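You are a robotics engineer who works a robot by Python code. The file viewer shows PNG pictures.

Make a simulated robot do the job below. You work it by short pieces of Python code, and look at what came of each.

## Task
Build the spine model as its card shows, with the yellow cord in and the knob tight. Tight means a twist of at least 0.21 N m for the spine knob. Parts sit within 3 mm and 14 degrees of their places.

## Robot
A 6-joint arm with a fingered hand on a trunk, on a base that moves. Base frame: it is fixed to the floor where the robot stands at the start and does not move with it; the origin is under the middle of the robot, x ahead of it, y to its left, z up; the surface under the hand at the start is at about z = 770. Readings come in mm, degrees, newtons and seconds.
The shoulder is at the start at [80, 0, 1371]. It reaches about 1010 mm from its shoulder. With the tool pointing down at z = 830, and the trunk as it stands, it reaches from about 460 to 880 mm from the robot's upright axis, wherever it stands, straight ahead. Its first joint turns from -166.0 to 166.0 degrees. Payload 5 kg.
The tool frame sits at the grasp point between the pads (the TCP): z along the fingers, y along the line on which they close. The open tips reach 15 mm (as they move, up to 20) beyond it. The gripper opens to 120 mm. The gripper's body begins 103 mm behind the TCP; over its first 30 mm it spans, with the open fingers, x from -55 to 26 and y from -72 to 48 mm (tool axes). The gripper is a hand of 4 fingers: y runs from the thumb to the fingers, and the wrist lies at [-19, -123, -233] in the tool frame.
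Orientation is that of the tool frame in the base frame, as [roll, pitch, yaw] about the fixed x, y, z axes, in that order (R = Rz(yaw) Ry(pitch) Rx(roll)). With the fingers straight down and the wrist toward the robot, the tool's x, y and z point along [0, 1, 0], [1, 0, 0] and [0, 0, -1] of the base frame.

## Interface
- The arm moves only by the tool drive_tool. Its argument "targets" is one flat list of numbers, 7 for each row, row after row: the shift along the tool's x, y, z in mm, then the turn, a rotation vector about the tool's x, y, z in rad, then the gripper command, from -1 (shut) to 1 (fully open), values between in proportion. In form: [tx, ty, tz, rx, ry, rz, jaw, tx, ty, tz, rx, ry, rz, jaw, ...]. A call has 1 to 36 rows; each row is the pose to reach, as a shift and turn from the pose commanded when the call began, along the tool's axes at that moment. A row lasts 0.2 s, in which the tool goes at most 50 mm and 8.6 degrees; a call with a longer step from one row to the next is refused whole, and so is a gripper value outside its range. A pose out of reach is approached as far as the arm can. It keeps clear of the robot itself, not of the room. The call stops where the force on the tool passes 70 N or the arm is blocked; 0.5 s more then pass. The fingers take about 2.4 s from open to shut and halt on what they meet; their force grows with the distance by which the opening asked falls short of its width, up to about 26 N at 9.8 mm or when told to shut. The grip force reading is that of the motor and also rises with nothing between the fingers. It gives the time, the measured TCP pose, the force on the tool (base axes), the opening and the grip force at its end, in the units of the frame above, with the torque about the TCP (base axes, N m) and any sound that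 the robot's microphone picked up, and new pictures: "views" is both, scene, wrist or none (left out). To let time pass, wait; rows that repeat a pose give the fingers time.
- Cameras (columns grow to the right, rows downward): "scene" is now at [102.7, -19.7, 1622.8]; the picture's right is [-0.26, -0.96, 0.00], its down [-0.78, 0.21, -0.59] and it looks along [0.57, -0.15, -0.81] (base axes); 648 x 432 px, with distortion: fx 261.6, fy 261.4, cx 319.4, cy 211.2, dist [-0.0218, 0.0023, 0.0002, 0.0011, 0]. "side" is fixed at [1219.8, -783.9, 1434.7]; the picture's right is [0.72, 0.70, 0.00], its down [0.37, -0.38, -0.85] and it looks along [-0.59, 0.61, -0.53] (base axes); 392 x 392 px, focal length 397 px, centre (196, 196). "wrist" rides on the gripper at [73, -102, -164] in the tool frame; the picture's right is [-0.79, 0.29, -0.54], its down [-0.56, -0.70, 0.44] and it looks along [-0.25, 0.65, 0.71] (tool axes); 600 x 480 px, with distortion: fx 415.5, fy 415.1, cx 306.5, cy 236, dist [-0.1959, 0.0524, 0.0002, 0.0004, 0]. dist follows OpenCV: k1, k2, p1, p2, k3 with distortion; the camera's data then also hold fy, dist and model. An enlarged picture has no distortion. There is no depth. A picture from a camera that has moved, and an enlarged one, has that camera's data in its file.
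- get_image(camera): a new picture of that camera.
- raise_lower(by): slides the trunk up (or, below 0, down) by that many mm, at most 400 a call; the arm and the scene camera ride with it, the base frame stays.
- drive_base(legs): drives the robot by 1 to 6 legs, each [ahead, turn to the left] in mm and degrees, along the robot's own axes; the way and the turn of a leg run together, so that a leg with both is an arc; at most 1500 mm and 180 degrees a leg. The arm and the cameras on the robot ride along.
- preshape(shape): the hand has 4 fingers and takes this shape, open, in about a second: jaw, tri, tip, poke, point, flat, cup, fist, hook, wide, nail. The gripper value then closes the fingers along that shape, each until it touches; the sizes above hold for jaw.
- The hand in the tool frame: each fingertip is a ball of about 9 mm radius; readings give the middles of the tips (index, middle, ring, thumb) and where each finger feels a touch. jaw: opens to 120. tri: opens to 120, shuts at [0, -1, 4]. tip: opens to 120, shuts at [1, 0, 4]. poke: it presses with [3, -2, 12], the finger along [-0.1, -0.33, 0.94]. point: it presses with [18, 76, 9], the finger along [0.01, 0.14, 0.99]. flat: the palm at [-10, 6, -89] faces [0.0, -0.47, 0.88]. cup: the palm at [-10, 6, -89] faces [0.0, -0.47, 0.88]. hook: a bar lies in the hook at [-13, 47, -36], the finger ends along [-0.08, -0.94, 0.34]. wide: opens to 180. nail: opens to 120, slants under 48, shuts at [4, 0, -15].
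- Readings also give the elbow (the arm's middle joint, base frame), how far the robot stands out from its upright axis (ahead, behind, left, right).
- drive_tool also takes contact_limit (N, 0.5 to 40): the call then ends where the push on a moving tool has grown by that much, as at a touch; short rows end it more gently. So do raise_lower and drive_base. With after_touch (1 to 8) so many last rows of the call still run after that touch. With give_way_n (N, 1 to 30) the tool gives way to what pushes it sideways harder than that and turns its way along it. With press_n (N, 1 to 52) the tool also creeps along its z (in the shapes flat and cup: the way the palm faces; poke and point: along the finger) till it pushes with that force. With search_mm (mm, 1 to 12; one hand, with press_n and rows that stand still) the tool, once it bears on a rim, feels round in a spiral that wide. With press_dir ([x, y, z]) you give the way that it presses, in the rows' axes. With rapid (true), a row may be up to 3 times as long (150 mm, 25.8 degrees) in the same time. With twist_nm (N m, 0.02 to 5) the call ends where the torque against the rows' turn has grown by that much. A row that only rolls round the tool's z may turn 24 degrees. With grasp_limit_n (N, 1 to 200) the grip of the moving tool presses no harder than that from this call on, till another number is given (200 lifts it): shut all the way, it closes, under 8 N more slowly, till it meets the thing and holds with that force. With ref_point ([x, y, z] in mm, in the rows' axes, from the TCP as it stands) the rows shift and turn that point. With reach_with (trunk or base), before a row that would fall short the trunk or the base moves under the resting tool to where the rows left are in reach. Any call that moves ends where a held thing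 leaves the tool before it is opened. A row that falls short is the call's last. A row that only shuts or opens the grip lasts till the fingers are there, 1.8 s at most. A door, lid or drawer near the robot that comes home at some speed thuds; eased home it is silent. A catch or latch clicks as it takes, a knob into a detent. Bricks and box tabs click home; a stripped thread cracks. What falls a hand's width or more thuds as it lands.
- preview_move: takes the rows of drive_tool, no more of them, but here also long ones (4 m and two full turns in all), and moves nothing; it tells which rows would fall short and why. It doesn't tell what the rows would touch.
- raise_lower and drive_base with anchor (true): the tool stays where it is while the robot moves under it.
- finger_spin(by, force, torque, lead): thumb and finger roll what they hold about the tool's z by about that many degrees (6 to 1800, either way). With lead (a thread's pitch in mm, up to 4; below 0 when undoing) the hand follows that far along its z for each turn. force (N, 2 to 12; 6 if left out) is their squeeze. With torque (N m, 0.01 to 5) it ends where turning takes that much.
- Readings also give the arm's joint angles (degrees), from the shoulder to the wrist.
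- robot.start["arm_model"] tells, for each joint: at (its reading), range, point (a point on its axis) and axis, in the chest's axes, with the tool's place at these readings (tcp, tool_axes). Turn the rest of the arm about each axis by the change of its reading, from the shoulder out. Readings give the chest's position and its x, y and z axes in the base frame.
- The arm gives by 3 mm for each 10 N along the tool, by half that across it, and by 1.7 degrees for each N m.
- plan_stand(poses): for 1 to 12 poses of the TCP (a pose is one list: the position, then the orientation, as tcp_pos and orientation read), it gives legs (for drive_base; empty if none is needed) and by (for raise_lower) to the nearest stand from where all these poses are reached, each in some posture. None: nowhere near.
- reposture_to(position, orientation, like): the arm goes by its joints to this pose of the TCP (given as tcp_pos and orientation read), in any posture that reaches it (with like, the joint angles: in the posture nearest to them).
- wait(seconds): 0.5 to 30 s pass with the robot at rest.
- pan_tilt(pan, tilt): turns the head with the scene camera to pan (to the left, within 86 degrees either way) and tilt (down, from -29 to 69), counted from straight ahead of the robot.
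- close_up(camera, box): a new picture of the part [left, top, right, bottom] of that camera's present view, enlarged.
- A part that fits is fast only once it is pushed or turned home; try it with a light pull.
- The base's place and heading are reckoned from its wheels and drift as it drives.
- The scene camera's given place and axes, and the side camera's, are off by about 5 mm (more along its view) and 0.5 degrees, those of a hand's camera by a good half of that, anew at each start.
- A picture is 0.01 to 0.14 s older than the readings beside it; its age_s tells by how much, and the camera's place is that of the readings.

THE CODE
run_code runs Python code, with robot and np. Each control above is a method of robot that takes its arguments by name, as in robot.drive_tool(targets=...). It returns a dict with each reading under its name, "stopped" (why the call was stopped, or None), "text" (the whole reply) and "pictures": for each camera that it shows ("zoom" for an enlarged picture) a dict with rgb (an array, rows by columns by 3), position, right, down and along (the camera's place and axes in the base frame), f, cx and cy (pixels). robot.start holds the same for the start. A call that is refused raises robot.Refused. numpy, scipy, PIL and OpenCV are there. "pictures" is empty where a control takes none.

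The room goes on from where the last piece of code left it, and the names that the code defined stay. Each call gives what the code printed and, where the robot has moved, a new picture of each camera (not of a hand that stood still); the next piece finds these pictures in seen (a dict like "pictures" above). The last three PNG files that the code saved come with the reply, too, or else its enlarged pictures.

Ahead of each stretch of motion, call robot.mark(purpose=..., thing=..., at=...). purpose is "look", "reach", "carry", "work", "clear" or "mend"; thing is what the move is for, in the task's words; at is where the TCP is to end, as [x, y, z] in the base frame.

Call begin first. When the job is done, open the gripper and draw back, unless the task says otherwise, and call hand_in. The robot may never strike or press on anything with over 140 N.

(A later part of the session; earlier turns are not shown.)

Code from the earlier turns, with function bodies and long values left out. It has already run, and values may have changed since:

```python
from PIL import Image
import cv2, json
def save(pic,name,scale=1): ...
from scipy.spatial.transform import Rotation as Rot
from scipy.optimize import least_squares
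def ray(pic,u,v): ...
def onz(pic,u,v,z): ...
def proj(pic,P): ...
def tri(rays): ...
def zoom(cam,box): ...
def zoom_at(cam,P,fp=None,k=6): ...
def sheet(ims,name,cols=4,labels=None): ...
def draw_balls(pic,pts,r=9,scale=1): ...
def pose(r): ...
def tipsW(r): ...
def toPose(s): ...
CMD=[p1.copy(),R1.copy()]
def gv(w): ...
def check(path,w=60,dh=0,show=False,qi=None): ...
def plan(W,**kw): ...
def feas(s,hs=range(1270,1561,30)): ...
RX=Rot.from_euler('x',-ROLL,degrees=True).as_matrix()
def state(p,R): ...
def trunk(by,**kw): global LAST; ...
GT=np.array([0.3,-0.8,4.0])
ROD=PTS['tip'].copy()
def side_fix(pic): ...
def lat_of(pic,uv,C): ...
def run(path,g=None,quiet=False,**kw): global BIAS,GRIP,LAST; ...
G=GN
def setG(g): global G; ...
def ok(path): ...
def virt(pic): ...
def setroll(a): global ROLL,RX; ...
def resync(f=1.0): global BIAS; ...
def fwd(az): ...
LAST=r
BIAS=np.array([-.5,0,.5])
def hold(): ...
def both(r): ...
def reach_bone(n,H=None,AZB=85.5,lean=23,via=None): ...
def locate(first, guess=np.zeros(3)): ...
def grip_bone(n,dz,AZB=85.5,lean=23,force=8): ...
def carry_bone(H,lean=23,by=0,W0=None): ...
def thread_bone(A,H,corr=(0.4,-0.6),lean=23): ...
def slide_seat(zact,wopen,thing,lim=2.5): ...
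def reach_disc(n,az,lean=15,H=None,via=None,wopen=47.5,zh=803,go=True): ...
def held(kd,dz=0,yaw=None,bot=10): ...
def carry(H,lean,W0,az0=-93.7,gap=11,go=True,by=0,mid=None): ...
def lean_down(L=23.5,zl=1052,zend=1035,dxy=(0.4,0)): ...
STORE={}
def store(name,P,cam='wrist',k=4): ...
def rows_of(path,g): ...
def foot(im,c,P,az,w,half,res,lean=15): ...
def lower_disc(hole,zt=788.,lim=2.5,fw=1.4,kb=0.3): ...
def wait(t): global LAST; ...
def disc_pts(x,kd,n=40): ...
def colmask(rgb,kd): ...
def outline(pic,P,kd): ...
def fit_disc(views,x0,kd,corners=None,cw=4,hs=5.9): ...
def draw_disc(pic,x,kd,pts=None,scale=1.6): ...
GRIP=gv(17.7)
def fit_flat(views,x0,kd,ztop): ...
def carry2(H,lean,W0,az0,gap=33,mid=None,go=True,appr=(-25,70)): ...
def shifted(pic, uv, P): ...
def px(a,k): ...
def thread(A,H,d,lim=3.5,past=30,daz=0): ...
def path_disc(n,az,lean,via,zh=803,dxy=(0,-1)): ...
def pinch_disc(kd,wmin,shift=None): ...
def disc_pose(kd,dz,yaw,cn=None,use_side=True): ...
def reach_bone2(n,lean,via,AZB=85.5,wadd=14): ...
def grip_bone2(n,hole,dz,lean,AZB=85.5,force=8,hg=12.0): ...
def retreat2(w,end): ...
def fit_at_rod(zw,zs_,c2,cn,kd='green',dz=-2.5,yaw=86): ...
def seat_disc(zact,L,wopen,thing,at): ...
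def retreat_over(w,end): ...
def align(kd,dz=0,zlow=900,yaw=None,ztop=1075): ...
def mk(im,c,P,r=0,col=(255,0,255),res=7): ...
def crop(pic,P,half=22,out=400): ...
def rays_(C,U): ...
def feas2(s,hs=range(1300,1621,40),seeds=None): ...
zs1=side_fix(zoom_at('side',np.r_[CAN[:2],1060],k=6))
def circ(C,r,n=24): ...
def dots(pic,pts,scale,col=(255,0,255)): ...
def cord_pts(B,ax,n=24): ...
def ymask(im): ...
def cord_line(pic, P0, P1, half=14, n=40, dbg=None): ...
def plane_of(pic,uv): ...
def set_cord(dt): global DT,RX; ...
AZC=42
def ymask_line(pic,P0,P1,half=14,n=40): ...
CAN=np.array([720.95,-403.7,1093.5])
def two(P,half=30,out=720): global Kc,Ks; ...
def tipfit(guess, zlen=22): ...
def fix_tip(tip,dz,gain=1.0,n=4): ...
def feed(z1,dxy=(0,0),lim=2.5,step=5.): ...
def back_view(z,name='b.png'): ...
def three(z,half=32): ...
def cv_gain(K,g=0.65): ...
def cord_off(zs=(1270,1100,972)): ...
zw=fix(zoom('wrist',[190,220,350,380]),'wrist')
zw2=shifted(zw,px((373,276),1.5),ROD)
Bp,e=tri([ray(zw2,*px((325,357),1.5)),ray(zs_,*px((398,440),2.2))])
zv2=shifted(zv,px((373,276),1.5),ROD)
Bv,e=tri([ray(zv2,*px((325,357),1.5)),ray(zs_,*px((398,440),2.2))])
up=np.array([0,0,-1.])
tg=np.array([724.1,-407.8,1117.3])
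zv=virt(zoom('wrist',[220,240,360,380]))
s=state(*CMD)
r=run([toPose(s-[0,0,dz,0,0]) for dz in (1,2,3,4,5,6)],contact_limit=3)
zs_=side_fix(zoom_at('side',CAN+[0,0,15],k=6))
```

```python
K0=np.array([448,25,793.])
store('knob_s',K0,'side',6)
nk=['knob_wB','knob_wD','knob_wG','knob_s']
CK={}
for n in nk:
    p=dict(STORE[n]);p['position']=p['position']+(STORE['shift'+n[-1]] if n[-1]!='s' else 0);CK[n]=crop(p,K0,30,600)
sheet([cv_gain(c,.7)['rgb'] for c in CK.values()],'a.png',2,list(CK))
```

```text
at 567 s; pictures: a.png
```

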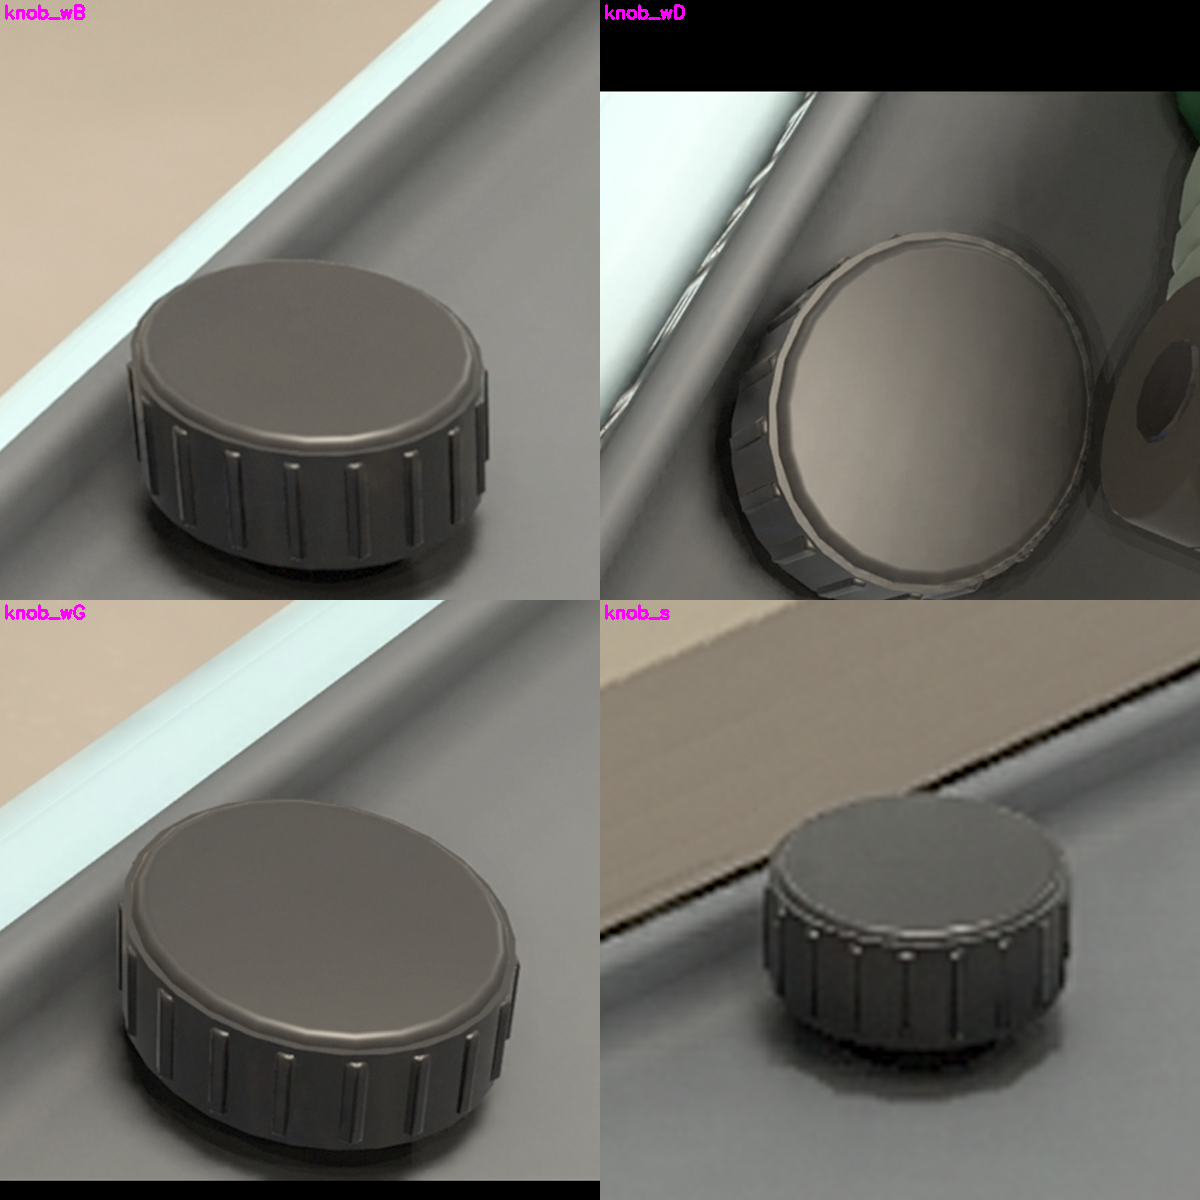

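```python
uk={'knob_wB':(308,350),'knob_wD':(335,408),'knob_wG':(318,321),'knob_s':(319,267)}
KN,e=tri([ray(CK[n],*uk[n]) for n in nk]);print(KN,np.round(e,1))
def knob_pts(C,R=15,hk=14): return circ(C-[0,0,.7],R,36)+circ(C-[0,0,hk],R,36)+circ(np.r_[C[:2],778.5],10,18)
sheet([dots(cv_gain(shifted(CK[n],uk[n],KN),.7),knob_pts(KN),1) for n in nk],'a.png',2)
RXc=RX.copy();Gc=G.copy();setroll(1.8);setG(GT)
for n,s in (('knob -90',np.r_[KN[:2],793,-90,0]),('knob -80',np.r_[KN[:2],793,-80,0]),('knob -100',np.r_[KN[:2],793,-100,0]),('knob -90 hi',np.r_[KN[:2],860,-90,0]),('rod -94',np.r_[ROD[:2],1113,-94,0]),('rod -94 hi',np.r_[ROD[:2],1160,-94,0]),('rod -130',np.r_[ROD[:2],1113,-130,0]),('rod -60',np.r_[ROD[:2],1113,-60,0])):
    print(n,feas(s,range(1430,1561,30)))
RX=RXc;setG(Gc)
```

```text
[453.58  17.67 798.38] [4.1 1.3 1.1 4.3]
knob -90 [(1460, -110, 33, 356), (1490, -106, 36, 356), (1520, -101, 42, 358), (1550, -97, 49, 359)]
knob -80 [(1430, -108, 14, 358), (1460, -104, 16, 358), (1490, -100, 19, 359), (1520, -96, 25, 360), (1550, -92, 32, 362)]
knob -100 [(1490, -110, 53, 353), (1520, -106, 58, 354), (1550, -101, 66, 356)]
knob -90 hi [(1520, -111, 32, 362), (1550, -107, 35, 365)]
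rod -94 [(1430, -105, 366, 176), (1460, -102, 357, 193), (1490, -99, 349, 211), (1520, -96, 342, 232), (1550, -93, 336, 253)]
rod -94 hi [(1430, -109, 381, 191), (1460, -107, 371, 206), (1490, -104, 362, 222), (1520, -101, 354, 241), (1550, -98, 346, 261)]
rod -130 [(1490, -111, 404, 279), (1520, -108, 402, 301), (1550, -104, 400, 328)]
rod -60 [(1430, -96, 327, 145), (1460, -93, 317, 165), (1490, -89, 307, 185), (1520, -86, 298, 206), (1550, -82, 290, 227)]
at 567 s; pictures: a.png
```

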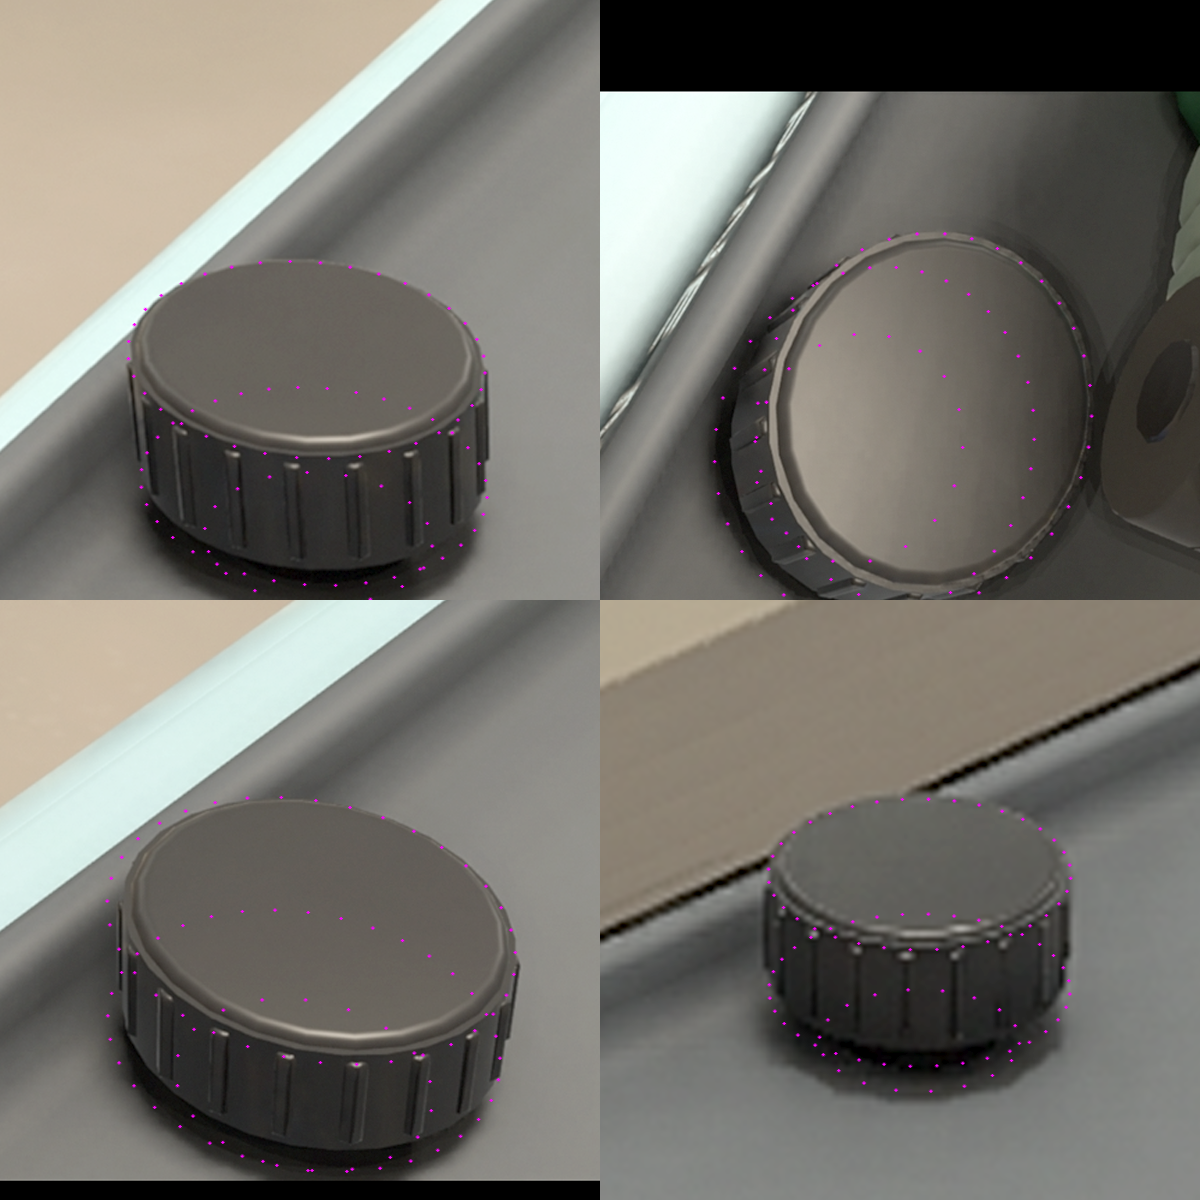

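```python
robot.mark(purpose='clear',thing='yellow cord',at=[720.,-400.,1185.])
r=run(hold(),gv(30));print(r.get('touch'));assert not r.get('touch')
r=trunk(68)
setroll(1.8);setG(GT);resync()
KN=np.array([452.3,19.5,796.]);s=state(*CMD);print(s)
e=np.r_[KN[:2],816,-88,0]
W=[np.r_[695,-300,1190,20,-55],np.r_[620,-100,1080,-35,-15],np.r_[500,10,920,-75,0],e+[4,0,50,3,0],e+[0,0,24,0,0],e+[0,0,12,0,0],e]
path=plan(W,ramp_out=5);T=check(path,w=44,show=True);print(ok(path+[toPose(e-[0,0,d_,0,0]) for d_ in (12,27)]))
zs_=side_fix(zoom_at('side',CAN+[0,0,0],k=6))
Image.fromarray(dots(zs_,cord_pts(np.r_[CAN[:2],1117.2],up)+circ(CAN,7),2.2)).save('b.png')
```

```text
t 569.0 stopped None | pinch [ 723.45 -403.94 1116.66   42.01  -89.7 ] | err [-0.95 -0.54  0.08] [0.17 0.27 0.01] | F [-0.7, -0.7, -0.9] T [-0.02, 0.0, 0.01] | w 31.2 0.2 | tips [1.4, 25.0, 4.7] [0.0, -25.4, 3.8] | h 1462.9 q [  47.   10.    0.  107.   50.  -51. -126.]
None
t 570.4 stopped None | pinch [ 724.15 -404.54 1183.66   42.01  -89.7 ] | err [-0.25 -1.14 -1.22] [0.17 0.27 0.01] | F [-0.5, 0.3, 0.8] T [0.01, -0.01, 0.0] | w 31.3 0.1 | tips [1.4, 25.0, 4.7] [0.0, -25.4, 3.8] | h 1531.2 q [  47.   10.    0.  107.   50.  -51. -126.]
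[ 722.7  -404.08 1185.47   40.24  -77.53]
[ 721. -397. 1186.] [  46.    9.  108.   46.  -51. -121.] [   0.  108.  -51.  190.  105.   65. 1081.]
[ 717. -384. 1186.] [  44.    8.  112.   39.  -52. -112.] [   0.  112.  -52.  199.  112.   71. 1079.]
[ 711. -364. 1184.] [  40.    7.  116.   28.  -54. -100.] [   0.  116.  -54.  212.  123.   80. 1077.]
[ 703. -337. 1181.] [ 35.   6. 120.  15. -58. -85.] [   0.  120.  -58.  230.  138.   96. 1076.]
[ 695. -312. 1175.] [ 30.   6. 123.   4. -63. -71.] [   0.  123.  -63.  245.  162.  112. 1075.]
[ 687. -286. 1167.] [ 25.   6. 125.  -5. -69. -59.] [   0.  125.  -69.  258.  188.  130. 1075.]
[ 678. -262. 1158.] [ 20.   6. 126. -13. -75. -49.] [   0.  126.  -75.  269.  210.  148. 1075.]
[ 668. -237. 1147.] [ 16.   6. 126. -18. -80. -39.] [   0.  126.  -80.  278.  198.  167. 1076.]
[ 658. -213. 1135.] [ 12.   6. 126. -23. -85. -29.] [   0.  126.  -85.  286.  187.  188. 1075.]
[ 648. -190. 1121.] [  9.   6. 126. -27. -89. -20.] [   0.  126.  -89.  293.  180.  209. 1075.]
[ 637. -166. 1106.] [  6.   5. 126. -30. -92. -10.] [   0.  126.  -92.  300.  177.  225. 1074.]
[ 625. -143. 1090.] [  3.   3. 126. -32. -95.   0.] [   0.  126.  -95.  307.  178.  244. 1072.]
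[ 612. -120. 1072.] [ -0.   1. 125. -34. -97.  11.] [   0.  125.  -97.  314.  184.  265. 1060.]
[ 598.  -98. 1052.] [ -3.  -1. 125. -36. -98.  22.] [   0.  125.  -98.  322.  182.  286. 1041.]
[ 582.  -76. 1030.] [  -7.   -3.  124.  -37. -100.   34.] [   0.  124. -100.  329.  175.  309. 1019.]
[ 564.  -54. 1006.] [ -11.   -6.  123.  -39. -101.   47.] [   0.  123. -101.  337.  171.  332.  995.]
[544. -33. 979.] [ -15.   -9.  121.  -40. -102.   61.] [   0.  121. -102.  345.  174.  357.  968.]
[521. -13. 949.] [ -21.  -11.  118.  -40. -104.   76.] [   0.  118. -104.  353.  180.  385.  938.]
[496.   4. 916.] [ -26.  -13.  113.  -39. -106.   91.] [   0.  113. -106.  360.  195.  414.  905.]
[474.  15. 887.] [ -30.  -14.  109.  -38. -107.  103.] [   0.  109. -107.  364.  208.  437.  876.]
[458.  19. 861.] [ -32.  -14.  105.  -36. -107.  111.] [   0.  105. -107.  365.  217.  451.  850.]
[453.  20. 839.] [ -32.  -13.  101.  -35. -106.  115.] [   0.  101. -106.  363.  221.  456.  828.]
[452.  19. 824.] [ -32.  -13.   98.  -34. -104.  117.] [   0.   98. -104.  362.  223.  456.  813.]
[452.  20. 816.] [ -32.  -13.   96.  -34. -103.  118.] [   0.   96. -103.  361.  221.  456.  805.]
rows 24 ikerr 0.0 j4min 96 j6min -107 armaxis-card 190 hand-card 105 hand-rod 65 lowest 805
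True
at 570 s; pictures: scene, wrist, side, b.png
```

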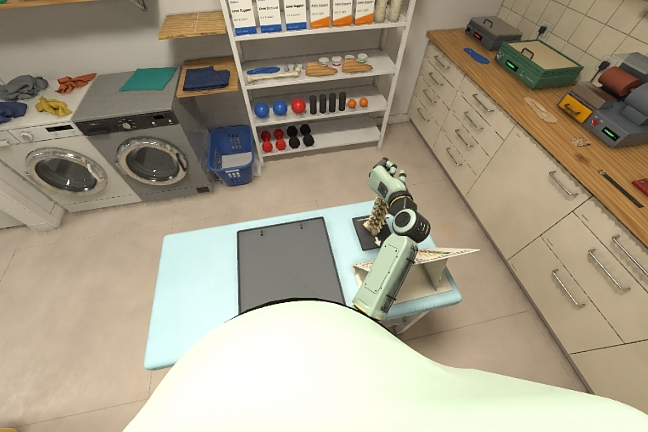

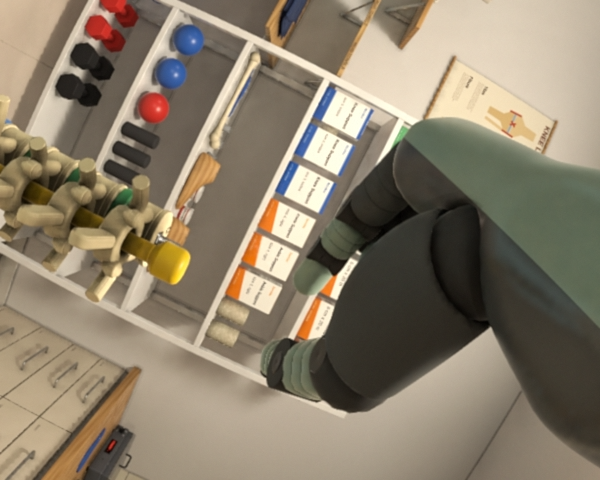

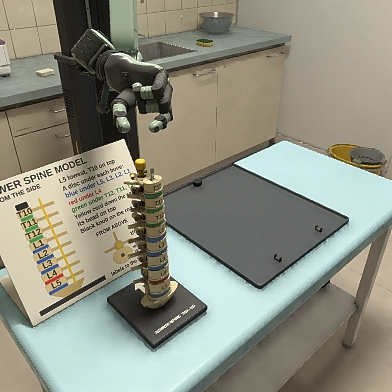

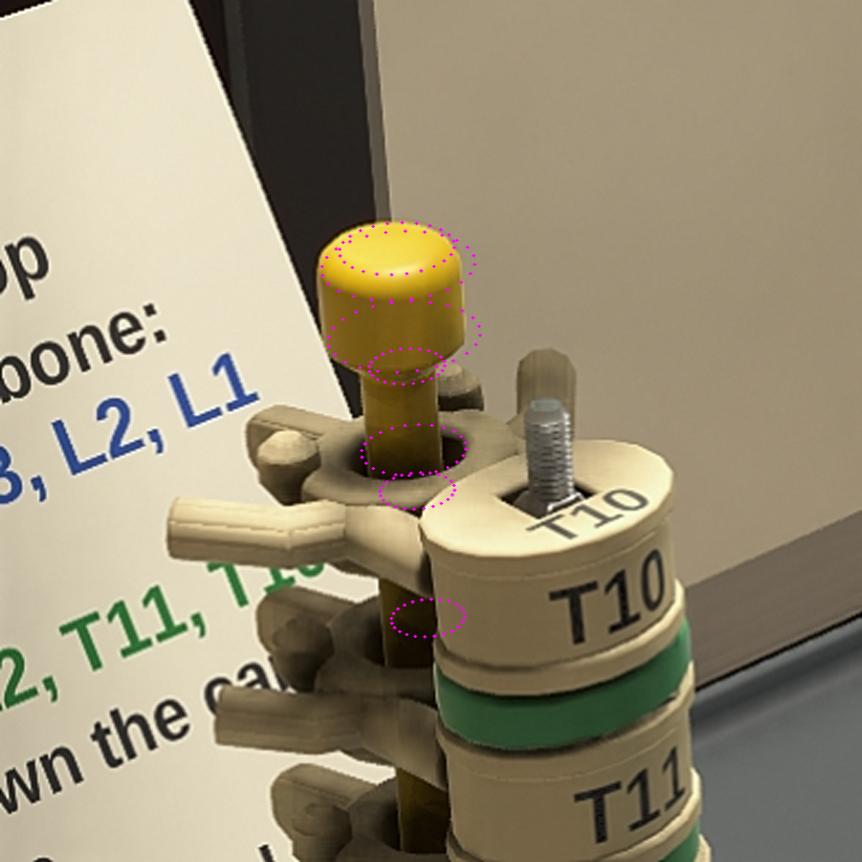

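```python
robot.mark(purpose='reach',thing='spine knob',at=[float(KN[0]),float(KN[1]),794.])
r=run(path,np.interp(np.arange(len(path)),[0,10],[GRIP,gv(43)]))
zw=virt(zoom('wrist',[220,260,350,390]));zs_=side_fix(zoom_at('side',KN+[0,0,10],k=6))
Kc_=KN-BIAS
Image.fromarray(dots(cv_gain(zw),knob_pts(Kc_,14.75,12),1.5)).save('a.png');Image.fromarray(dots(cv_gain(zs_),knob_pts(KN,14.75,12),2.4)).save('b.png');print(BIAS)
```

```text
t 575.6 stopped None | pinch [453.18  21.98 817.68 -87.9    0.  ] | err [0.88 2.48 1.68] [-0.  -0.   0.1] | F [0.2, 0.1, -0.1] T [-0.04, 0.01, -0.01] | w 41.3 0.0 | tips [0.0, 30.9, 4.7] [0.1, -31.5, 3.7] | h 1531.2 q [ -32.  -12.    0.   96.  -34. -103.  118.]
[0.53 1.49 1.01]
at 576 s; pictures: scene, wrist, side, a.png, b.png
```

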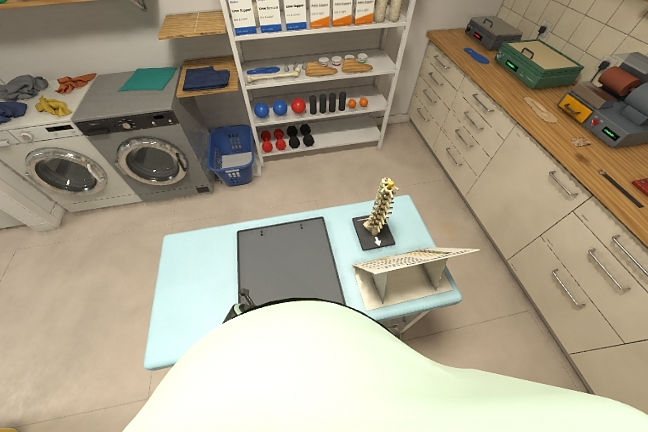

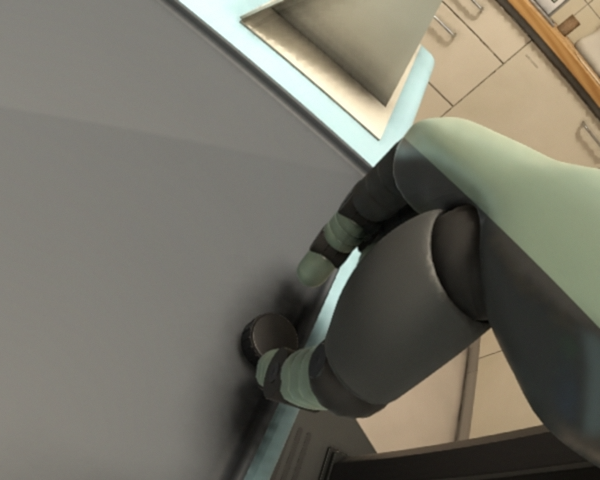

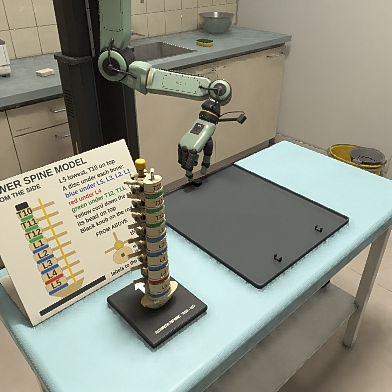

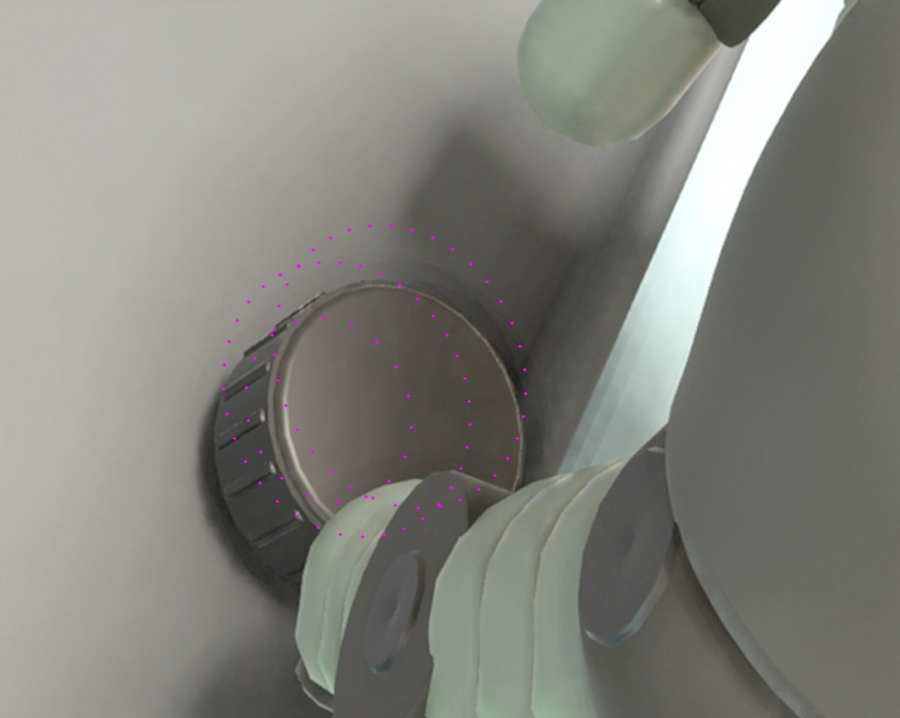

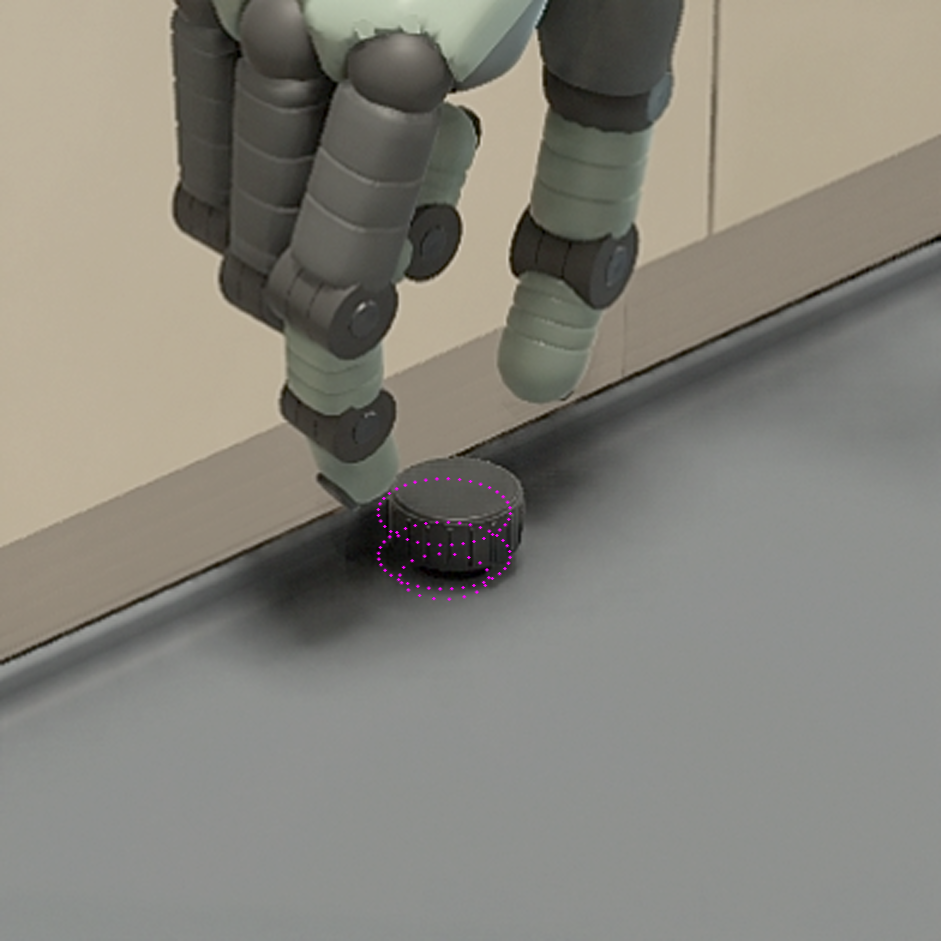

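```python
rim=np.array([(375,281),(440,297),(495,351),(523,430),(520,478),(271,400),(279,470),(300,511),(288,335),(325,296)],float)
def circfit(pic,uv,z):
    P=np.array([onz(pic,*q,z)[:2] for q in uv]);s=least_squares(lambda x:np.linalg.norm(P-x[:2],axis=1)-x[2],np.r_[P.mean(0),15]);return s.x,np.abs(s.fun).max()
for z in (792,794,796,798): print(z,*circfit(zw,px(rim,1.5),z))
tw=tipsW(LAST);print(tw[[0,3]],proj(zs_,tw[[0,3]])*2.4)
Image.fromarray(draw_balls(zs_,tw[[0,3]],scale=2.4)).save('b.png')
c,_=circfit(zw,px(rim,1.5),795.);o,dv=ray(zw,*proj(zw,np.r_[c[:2],795.])[0]);eb=pose(LAST)[0]-CMD[0]
print(tri([(o+eb,dv),ray(zs_,*px((458,491),2.4))]))
```

```text
792 [448.68  22.67  14.95] 0.31398914287997925
794 [449.41  23.83  14.8 ] 0.3106938972853328
796 [450.15  24.98  14.64] 0.30739865147461565
798 [450.89  26.13  14.48] 0.3041034058316274
[[454.04  -9.71 817.97]
 [451.85  52.65 817.01]] [[356.31 471.75]
 [543.27 372.19]]
(array([450.3 ,  26.59, 796.5 ]), [0.3061677276853559, 0.3061677276853684])
at 576 s; pictures: b.png
```

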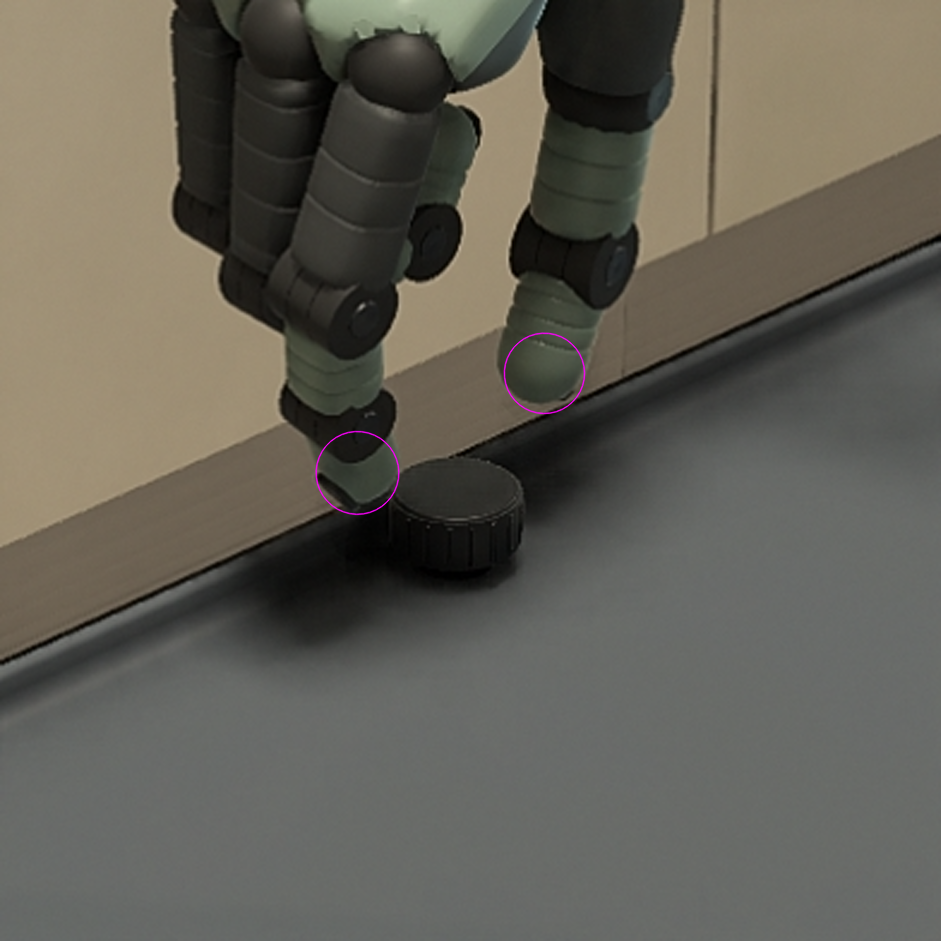

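```python
s=state(*CMD);xy=np.array([449.3,23.6])-0.6*fwd(-88)
r=run([toPose(np.r_[0.3*s[:2]+0.7*xy,s[2]-4,-88,0])]+[toPose(np.r_[xy,z,-88,0]) for z in (807,802,797,793,790,788)],contact_limit=2.5);print(r.get('touch'))
zw=virt(zoom('wrist',[230,250,360,380]));zs_=side_fix(zoom_at('side',KN+[0,0,10],k=6))
Image.fromarray(dots(cv_gain(zw),knob_pts(np.array([449.3,23.6,793.5]),14.85,12),1.5)).save('a.png');save(crop(cv_gain(zs_),np.array([450.3,26.6,795]),45,800),'b.png')
```

```text
t 577.4 stopped None | pinch [449.58  24.38 788.78 -87.9    0.  ] | err [0.88 0.8  0.78] [-0.  -0.   0.1] | F [-1.0, -0.7, 0.1] T [0.03, -0.05, -0.02] | w 41.3 0.2 | tips [0.0, 30.9, 4.7] [0.1, -31.5, 3.7] | h 1531.2 q [ -33.  -12.    0.   91.  -33. -100.  121.]
None
at 577 s; pictures: scene, wrist, side, a.png, b.png
```

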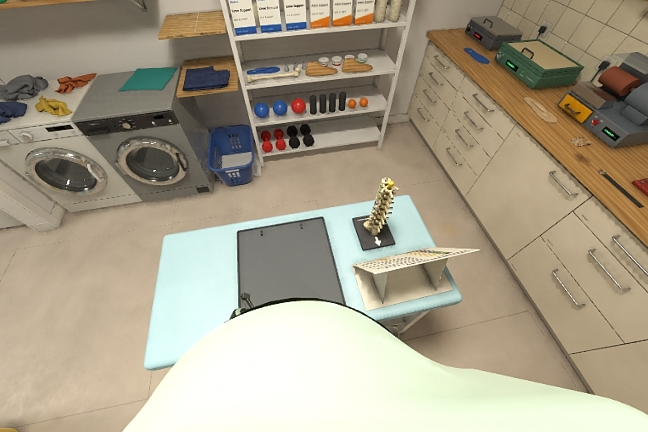

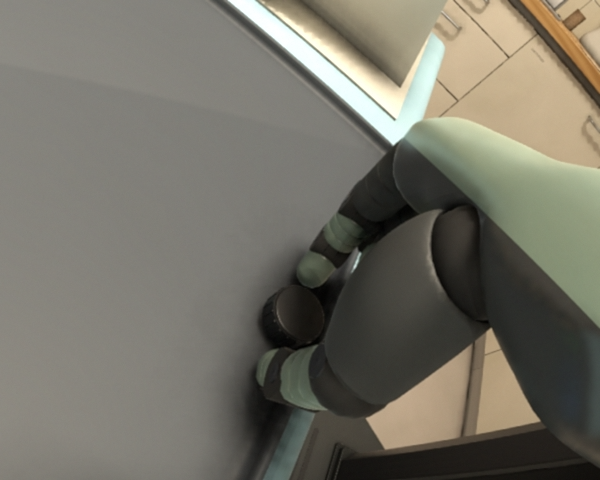

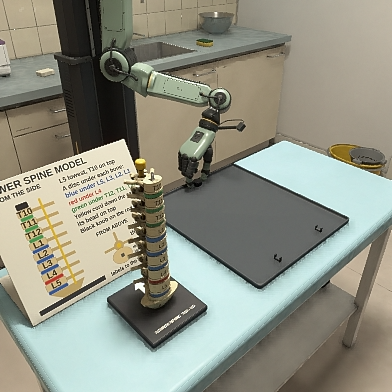

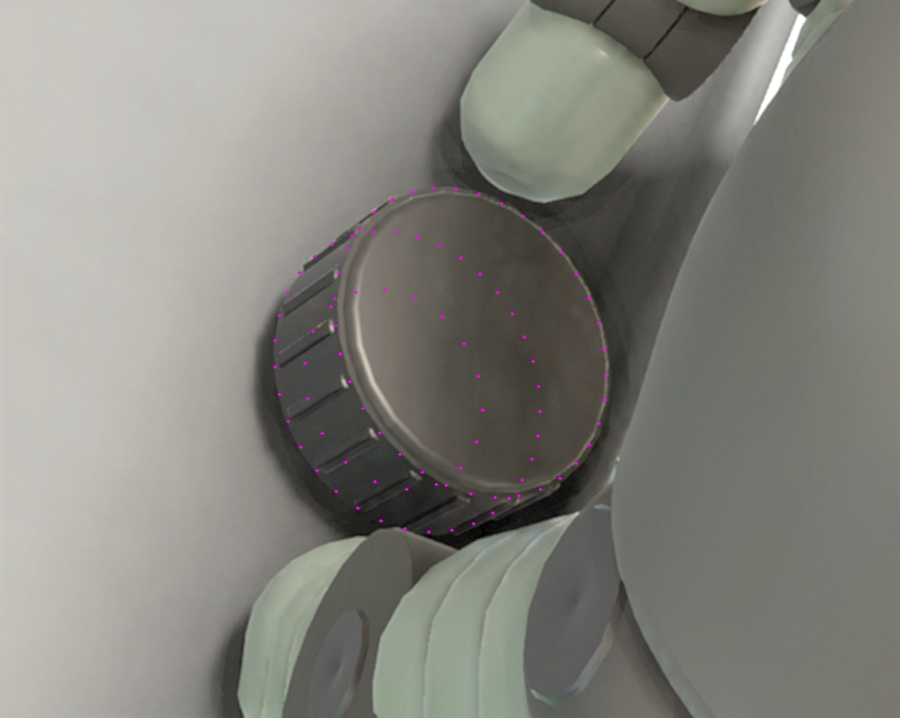

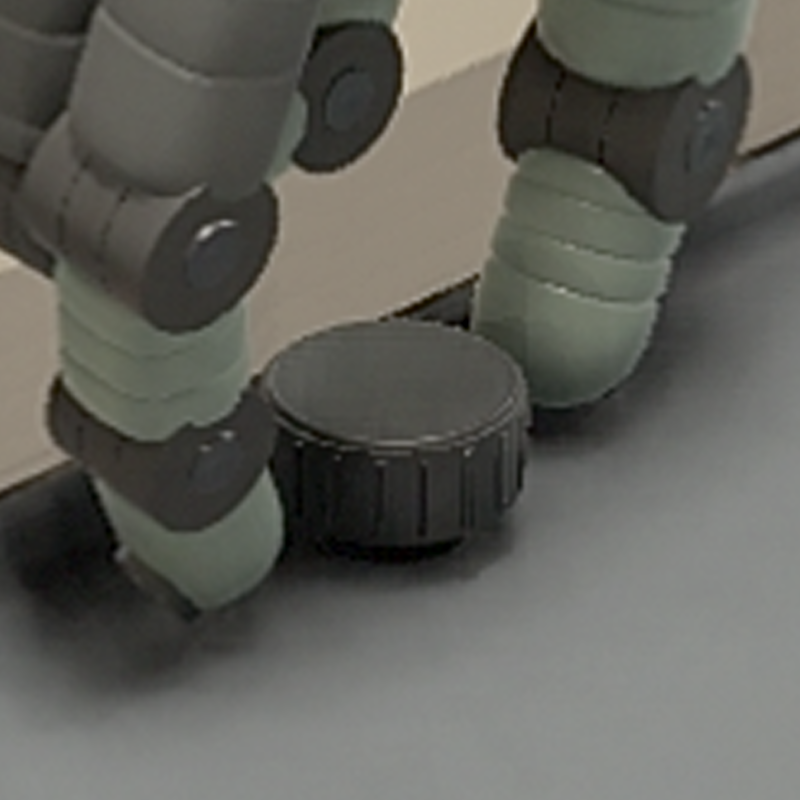

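```python
robot.mark(purpose='carry',thing='spine knob',at=[float(ROD[0]),float(ROD[1]),1125.])
r=run(hold(),-1,grasp_limit_n=7);print(r.get('touch'));assert both(r) and r['width']>18
s=state(*CMD);AZK=-90
xy=np.array([751.35,-405.5])+[0.2,0.3]-0.8*fwd(AZK);zh=1135.
W=[s+[0,0,18,0,0],s+[12,-3,55,2,0],np.r_[560,-60,950,-75,0],np.r_[680,-220,1130,-80,0],np.r_[xy+[-15,60],zh+55,AZK,0],np.r_[xy,zh+42,AZK,0],np.r_[xy,zh+22,AZK,0],np.r_[xy,zh+11,AZK,0],np.r_[xy,zh,AZK,0]]
path=plan(W,ramp_out=6);T=check(path,w=30);assert ok(path) and T[:,3].min()>85 and T[:,4].min()>30
r=run(path);print(r.get('touch'));assert both(r)
zw=virt(zoom('wrist',[220,255,350,385]));zs_=side_fix(zoom_at('side',np.r_[ROD[:2],1115],k=6))
save(cv_gain(zw),'a.png',1.6);save(cv_gain(zs_),'b.png',2.6)
```

```text
t 578.9 stopped None | pinch [449.47  24.4  788.78 -87.8    0.  ] | err [0.78 0.8  0.78] [0.2  0.01 0.2 ] | F [-0.2, -0.4, -0.2] T [0.02, 0.0, 0.03] | w 24.6 7.3 | tips [1.5, 19.1, 4.3] [-1.3, -22.9, 3.0] | h 1531.2 q [ -33.  -12.    0.   91.  -33. -100.  121.]
[[2.1, 12.7, 5.0], None, None, [-2.1, -15.7, 2.2]]
rows 21 ikerr 0.0 j4min 78 j6min -110 armaxis-card 239 hand-card 131 hand-rod 17 lowest 788
t 583.5 stopped None | pinch [ 750.69 -404.81 1134.48  -90.     -0.1 ] | err [-0.05  0.37 -0.52] [ 0.2  0.1 -0. ] | F [-0.5, -0.2, -0.4] T [-0.01, -0.01, 0.02] | w 24.6 7.3 | tips [1.5, 19.1, 4.3] [-0.2, -22.7, 4.1] | h 1531.2 q [ 27.  40.   0.  78. -34. -97.  52.]
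[[2.7, 12.6, 4.8], None, None, [-1.0, -16.5, 3.3]]
at 583 s; pictures: scene, wrist, side, a.png, b.png
```

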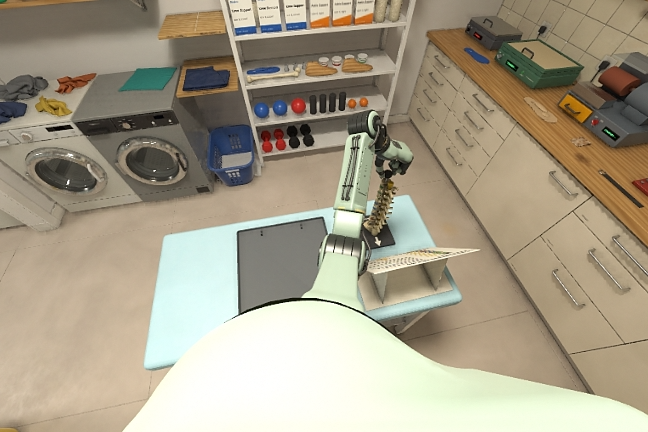

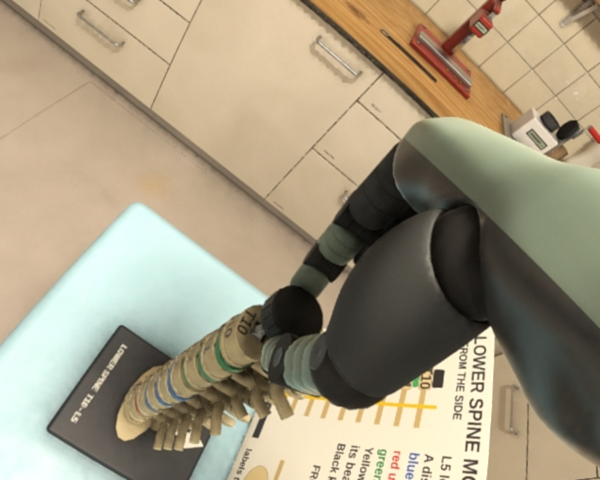

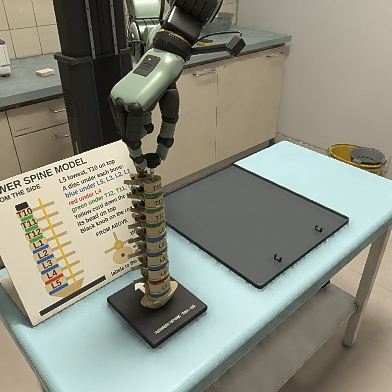

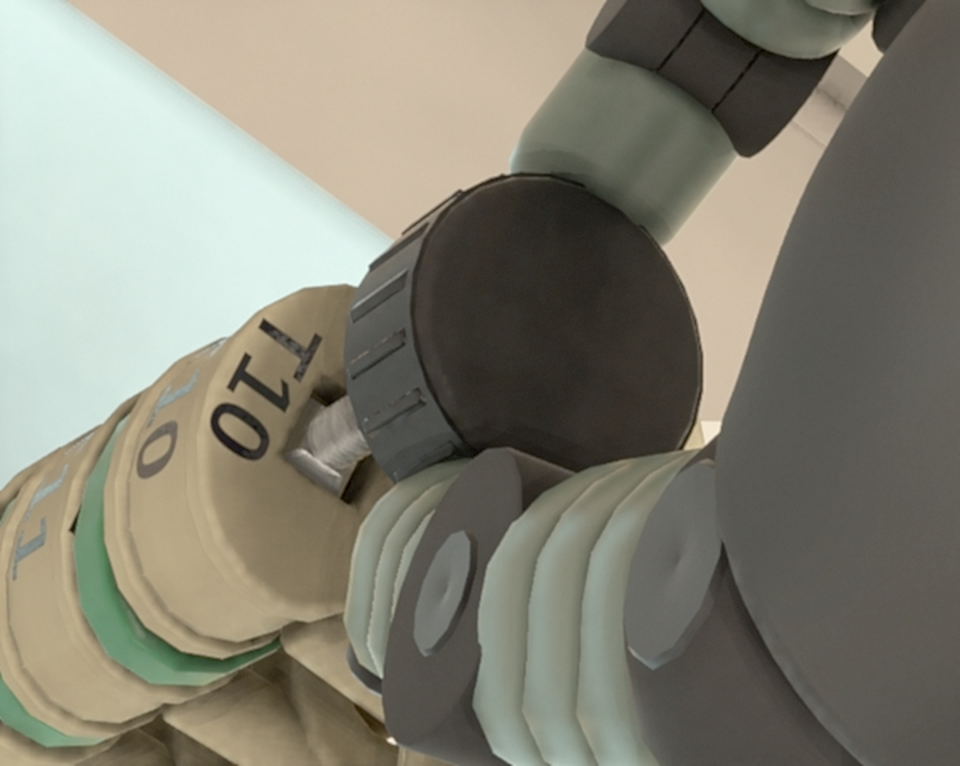

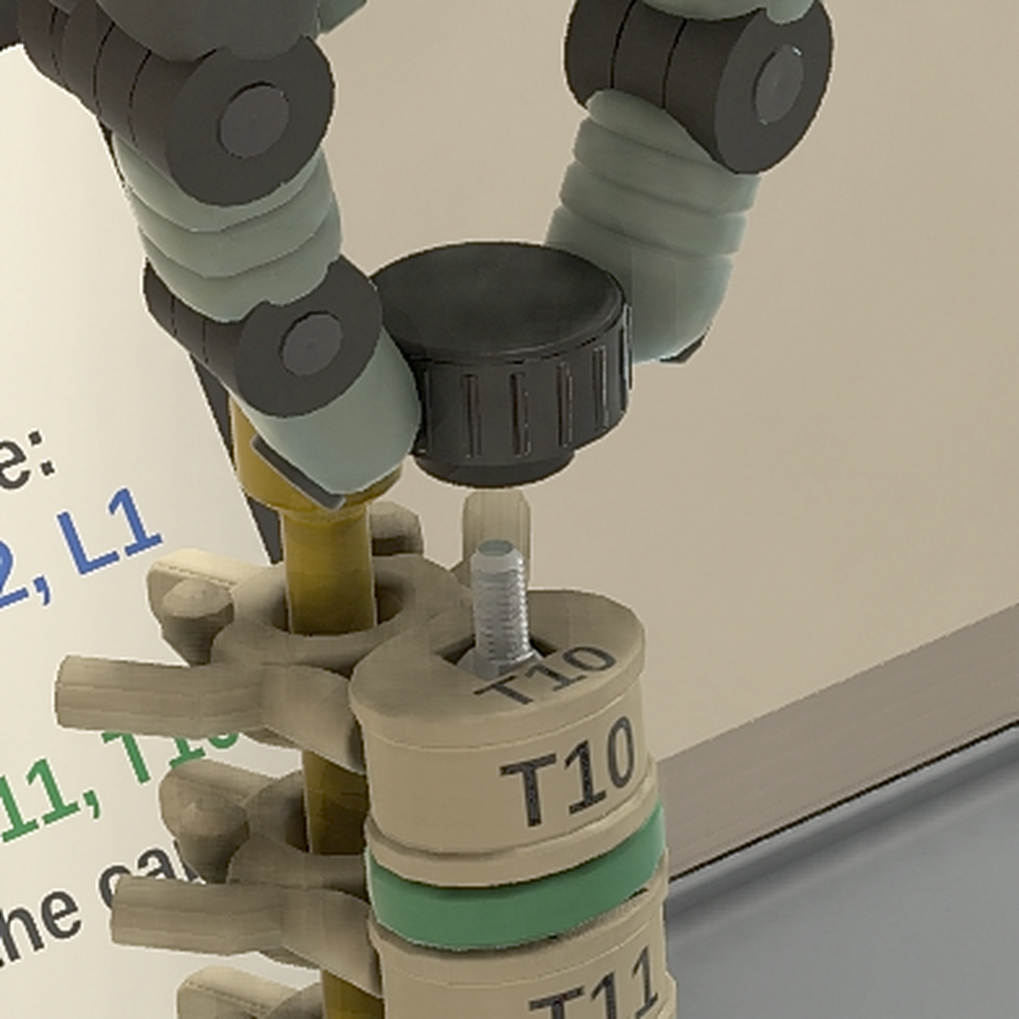

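```python
def fit_knob(views,x0):
    t=np.linspace(0,2*np.pi,240,endpoint=False);cc=np.c_[np.cos(t),np.sin(t),0*t]
    def rings(x):
        R=Rot.from_rotvec(np.radians([x[3],x[4],0]))
        return {k:R.apply(cc*r_-[0,0,h])+x[:3] for k,(r_,h) in dict(t=(14.7,0.6),l=(14.7,x[5]),b=(x[7],x[6])).items()},R
    def f(x):
        RG,R=rings(x);o=[]
        for pic,k,uv in views:
            pr=proj(pic,RG[k]).astype(np.float32)[:,None];sc=np.linalg.norm(x[:3]-pic['position'])/pic['f']
            o+=[cv2.pointPolygonTest(pr,(float(a),float(b_)),True)*sc for a,b_ in uv]
        return np.r_[o,.1*(x[5]-12),.1*(x[6]-17),.05*(x[7]-9)]
    s=least_squares(f,x0,loss='soft_l1',f_scale=.2,jac=lambda x:np.array([(f(x+.03*e)-f(x-.03*e))/.06 for e in np.eye(8)]).T)
    RG,R=rings(s.x);return s.x,np.abs(s.fun).max(),RG,R
zw2=shifted(zw,px((335,440),1.6),np.r_[ROD[:2],1099.3]);zs2=shifted(zs_,px((497,547),2.6),ROD)
print(zw2['position']-zw['position'],zs2['position']-zs_['position'])
V=[(zw2,'t',px([(520,174),(585,186),(660,248),(698,330),(702,370),(690,435),(413,285),(414,340),(430,395),(462,445),(440,213),(475,186)],1.6)),
   (zw2,'l',px([(345,360),(350,318),(357,420),(385,470)],1.6)),
   (zs2,'t',px([(400,260),(450,245),(500,241),(550,246),(600,265),(622,285),(440,362),(500,363),(560,353),(605,333)],2.6)),
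   (zs2,'l',px([(440,462),(500,466),(560,457),(600,437)],2.6)),(zs2,'b',px([(430,470),(470,486),(520,487),(560,474)],2.6))]
x,e,RG,R=fit_knob(V,np.r_[751.5,-405,1140,0,0,12,17,9]);bot=x[:3]-R.apply([0,0,x[6]]);print(x,e,'boss bottom - stud tip',bot-ROD)
pts=list(np.concatenate([v[::8] for v in RG.values()]))+[np.r_[ROD[:2],z] for z in range(1099,1142,3)]+circ(np.r_[ROD[:2],1099.3],2.9,12)
Image.fromarray(dots(cv_gain(zw2),pts,1.6)).save('a.png');Image.fromarray(dots(cv_gain(zs2),pts,2.6)).save('b.png')
```

```text
[-2.08  1.49 -0.13] [-0.12 -0.29 -0.17]
[ 749.98 -402.43 1141.48   -0.85    1.22   12.78   18.82    8.69] 0.42782898323492224 boss bottom - stud tip [-1.77  2.79 10.29]
at 583 s; pictures: a.png, b.png
```

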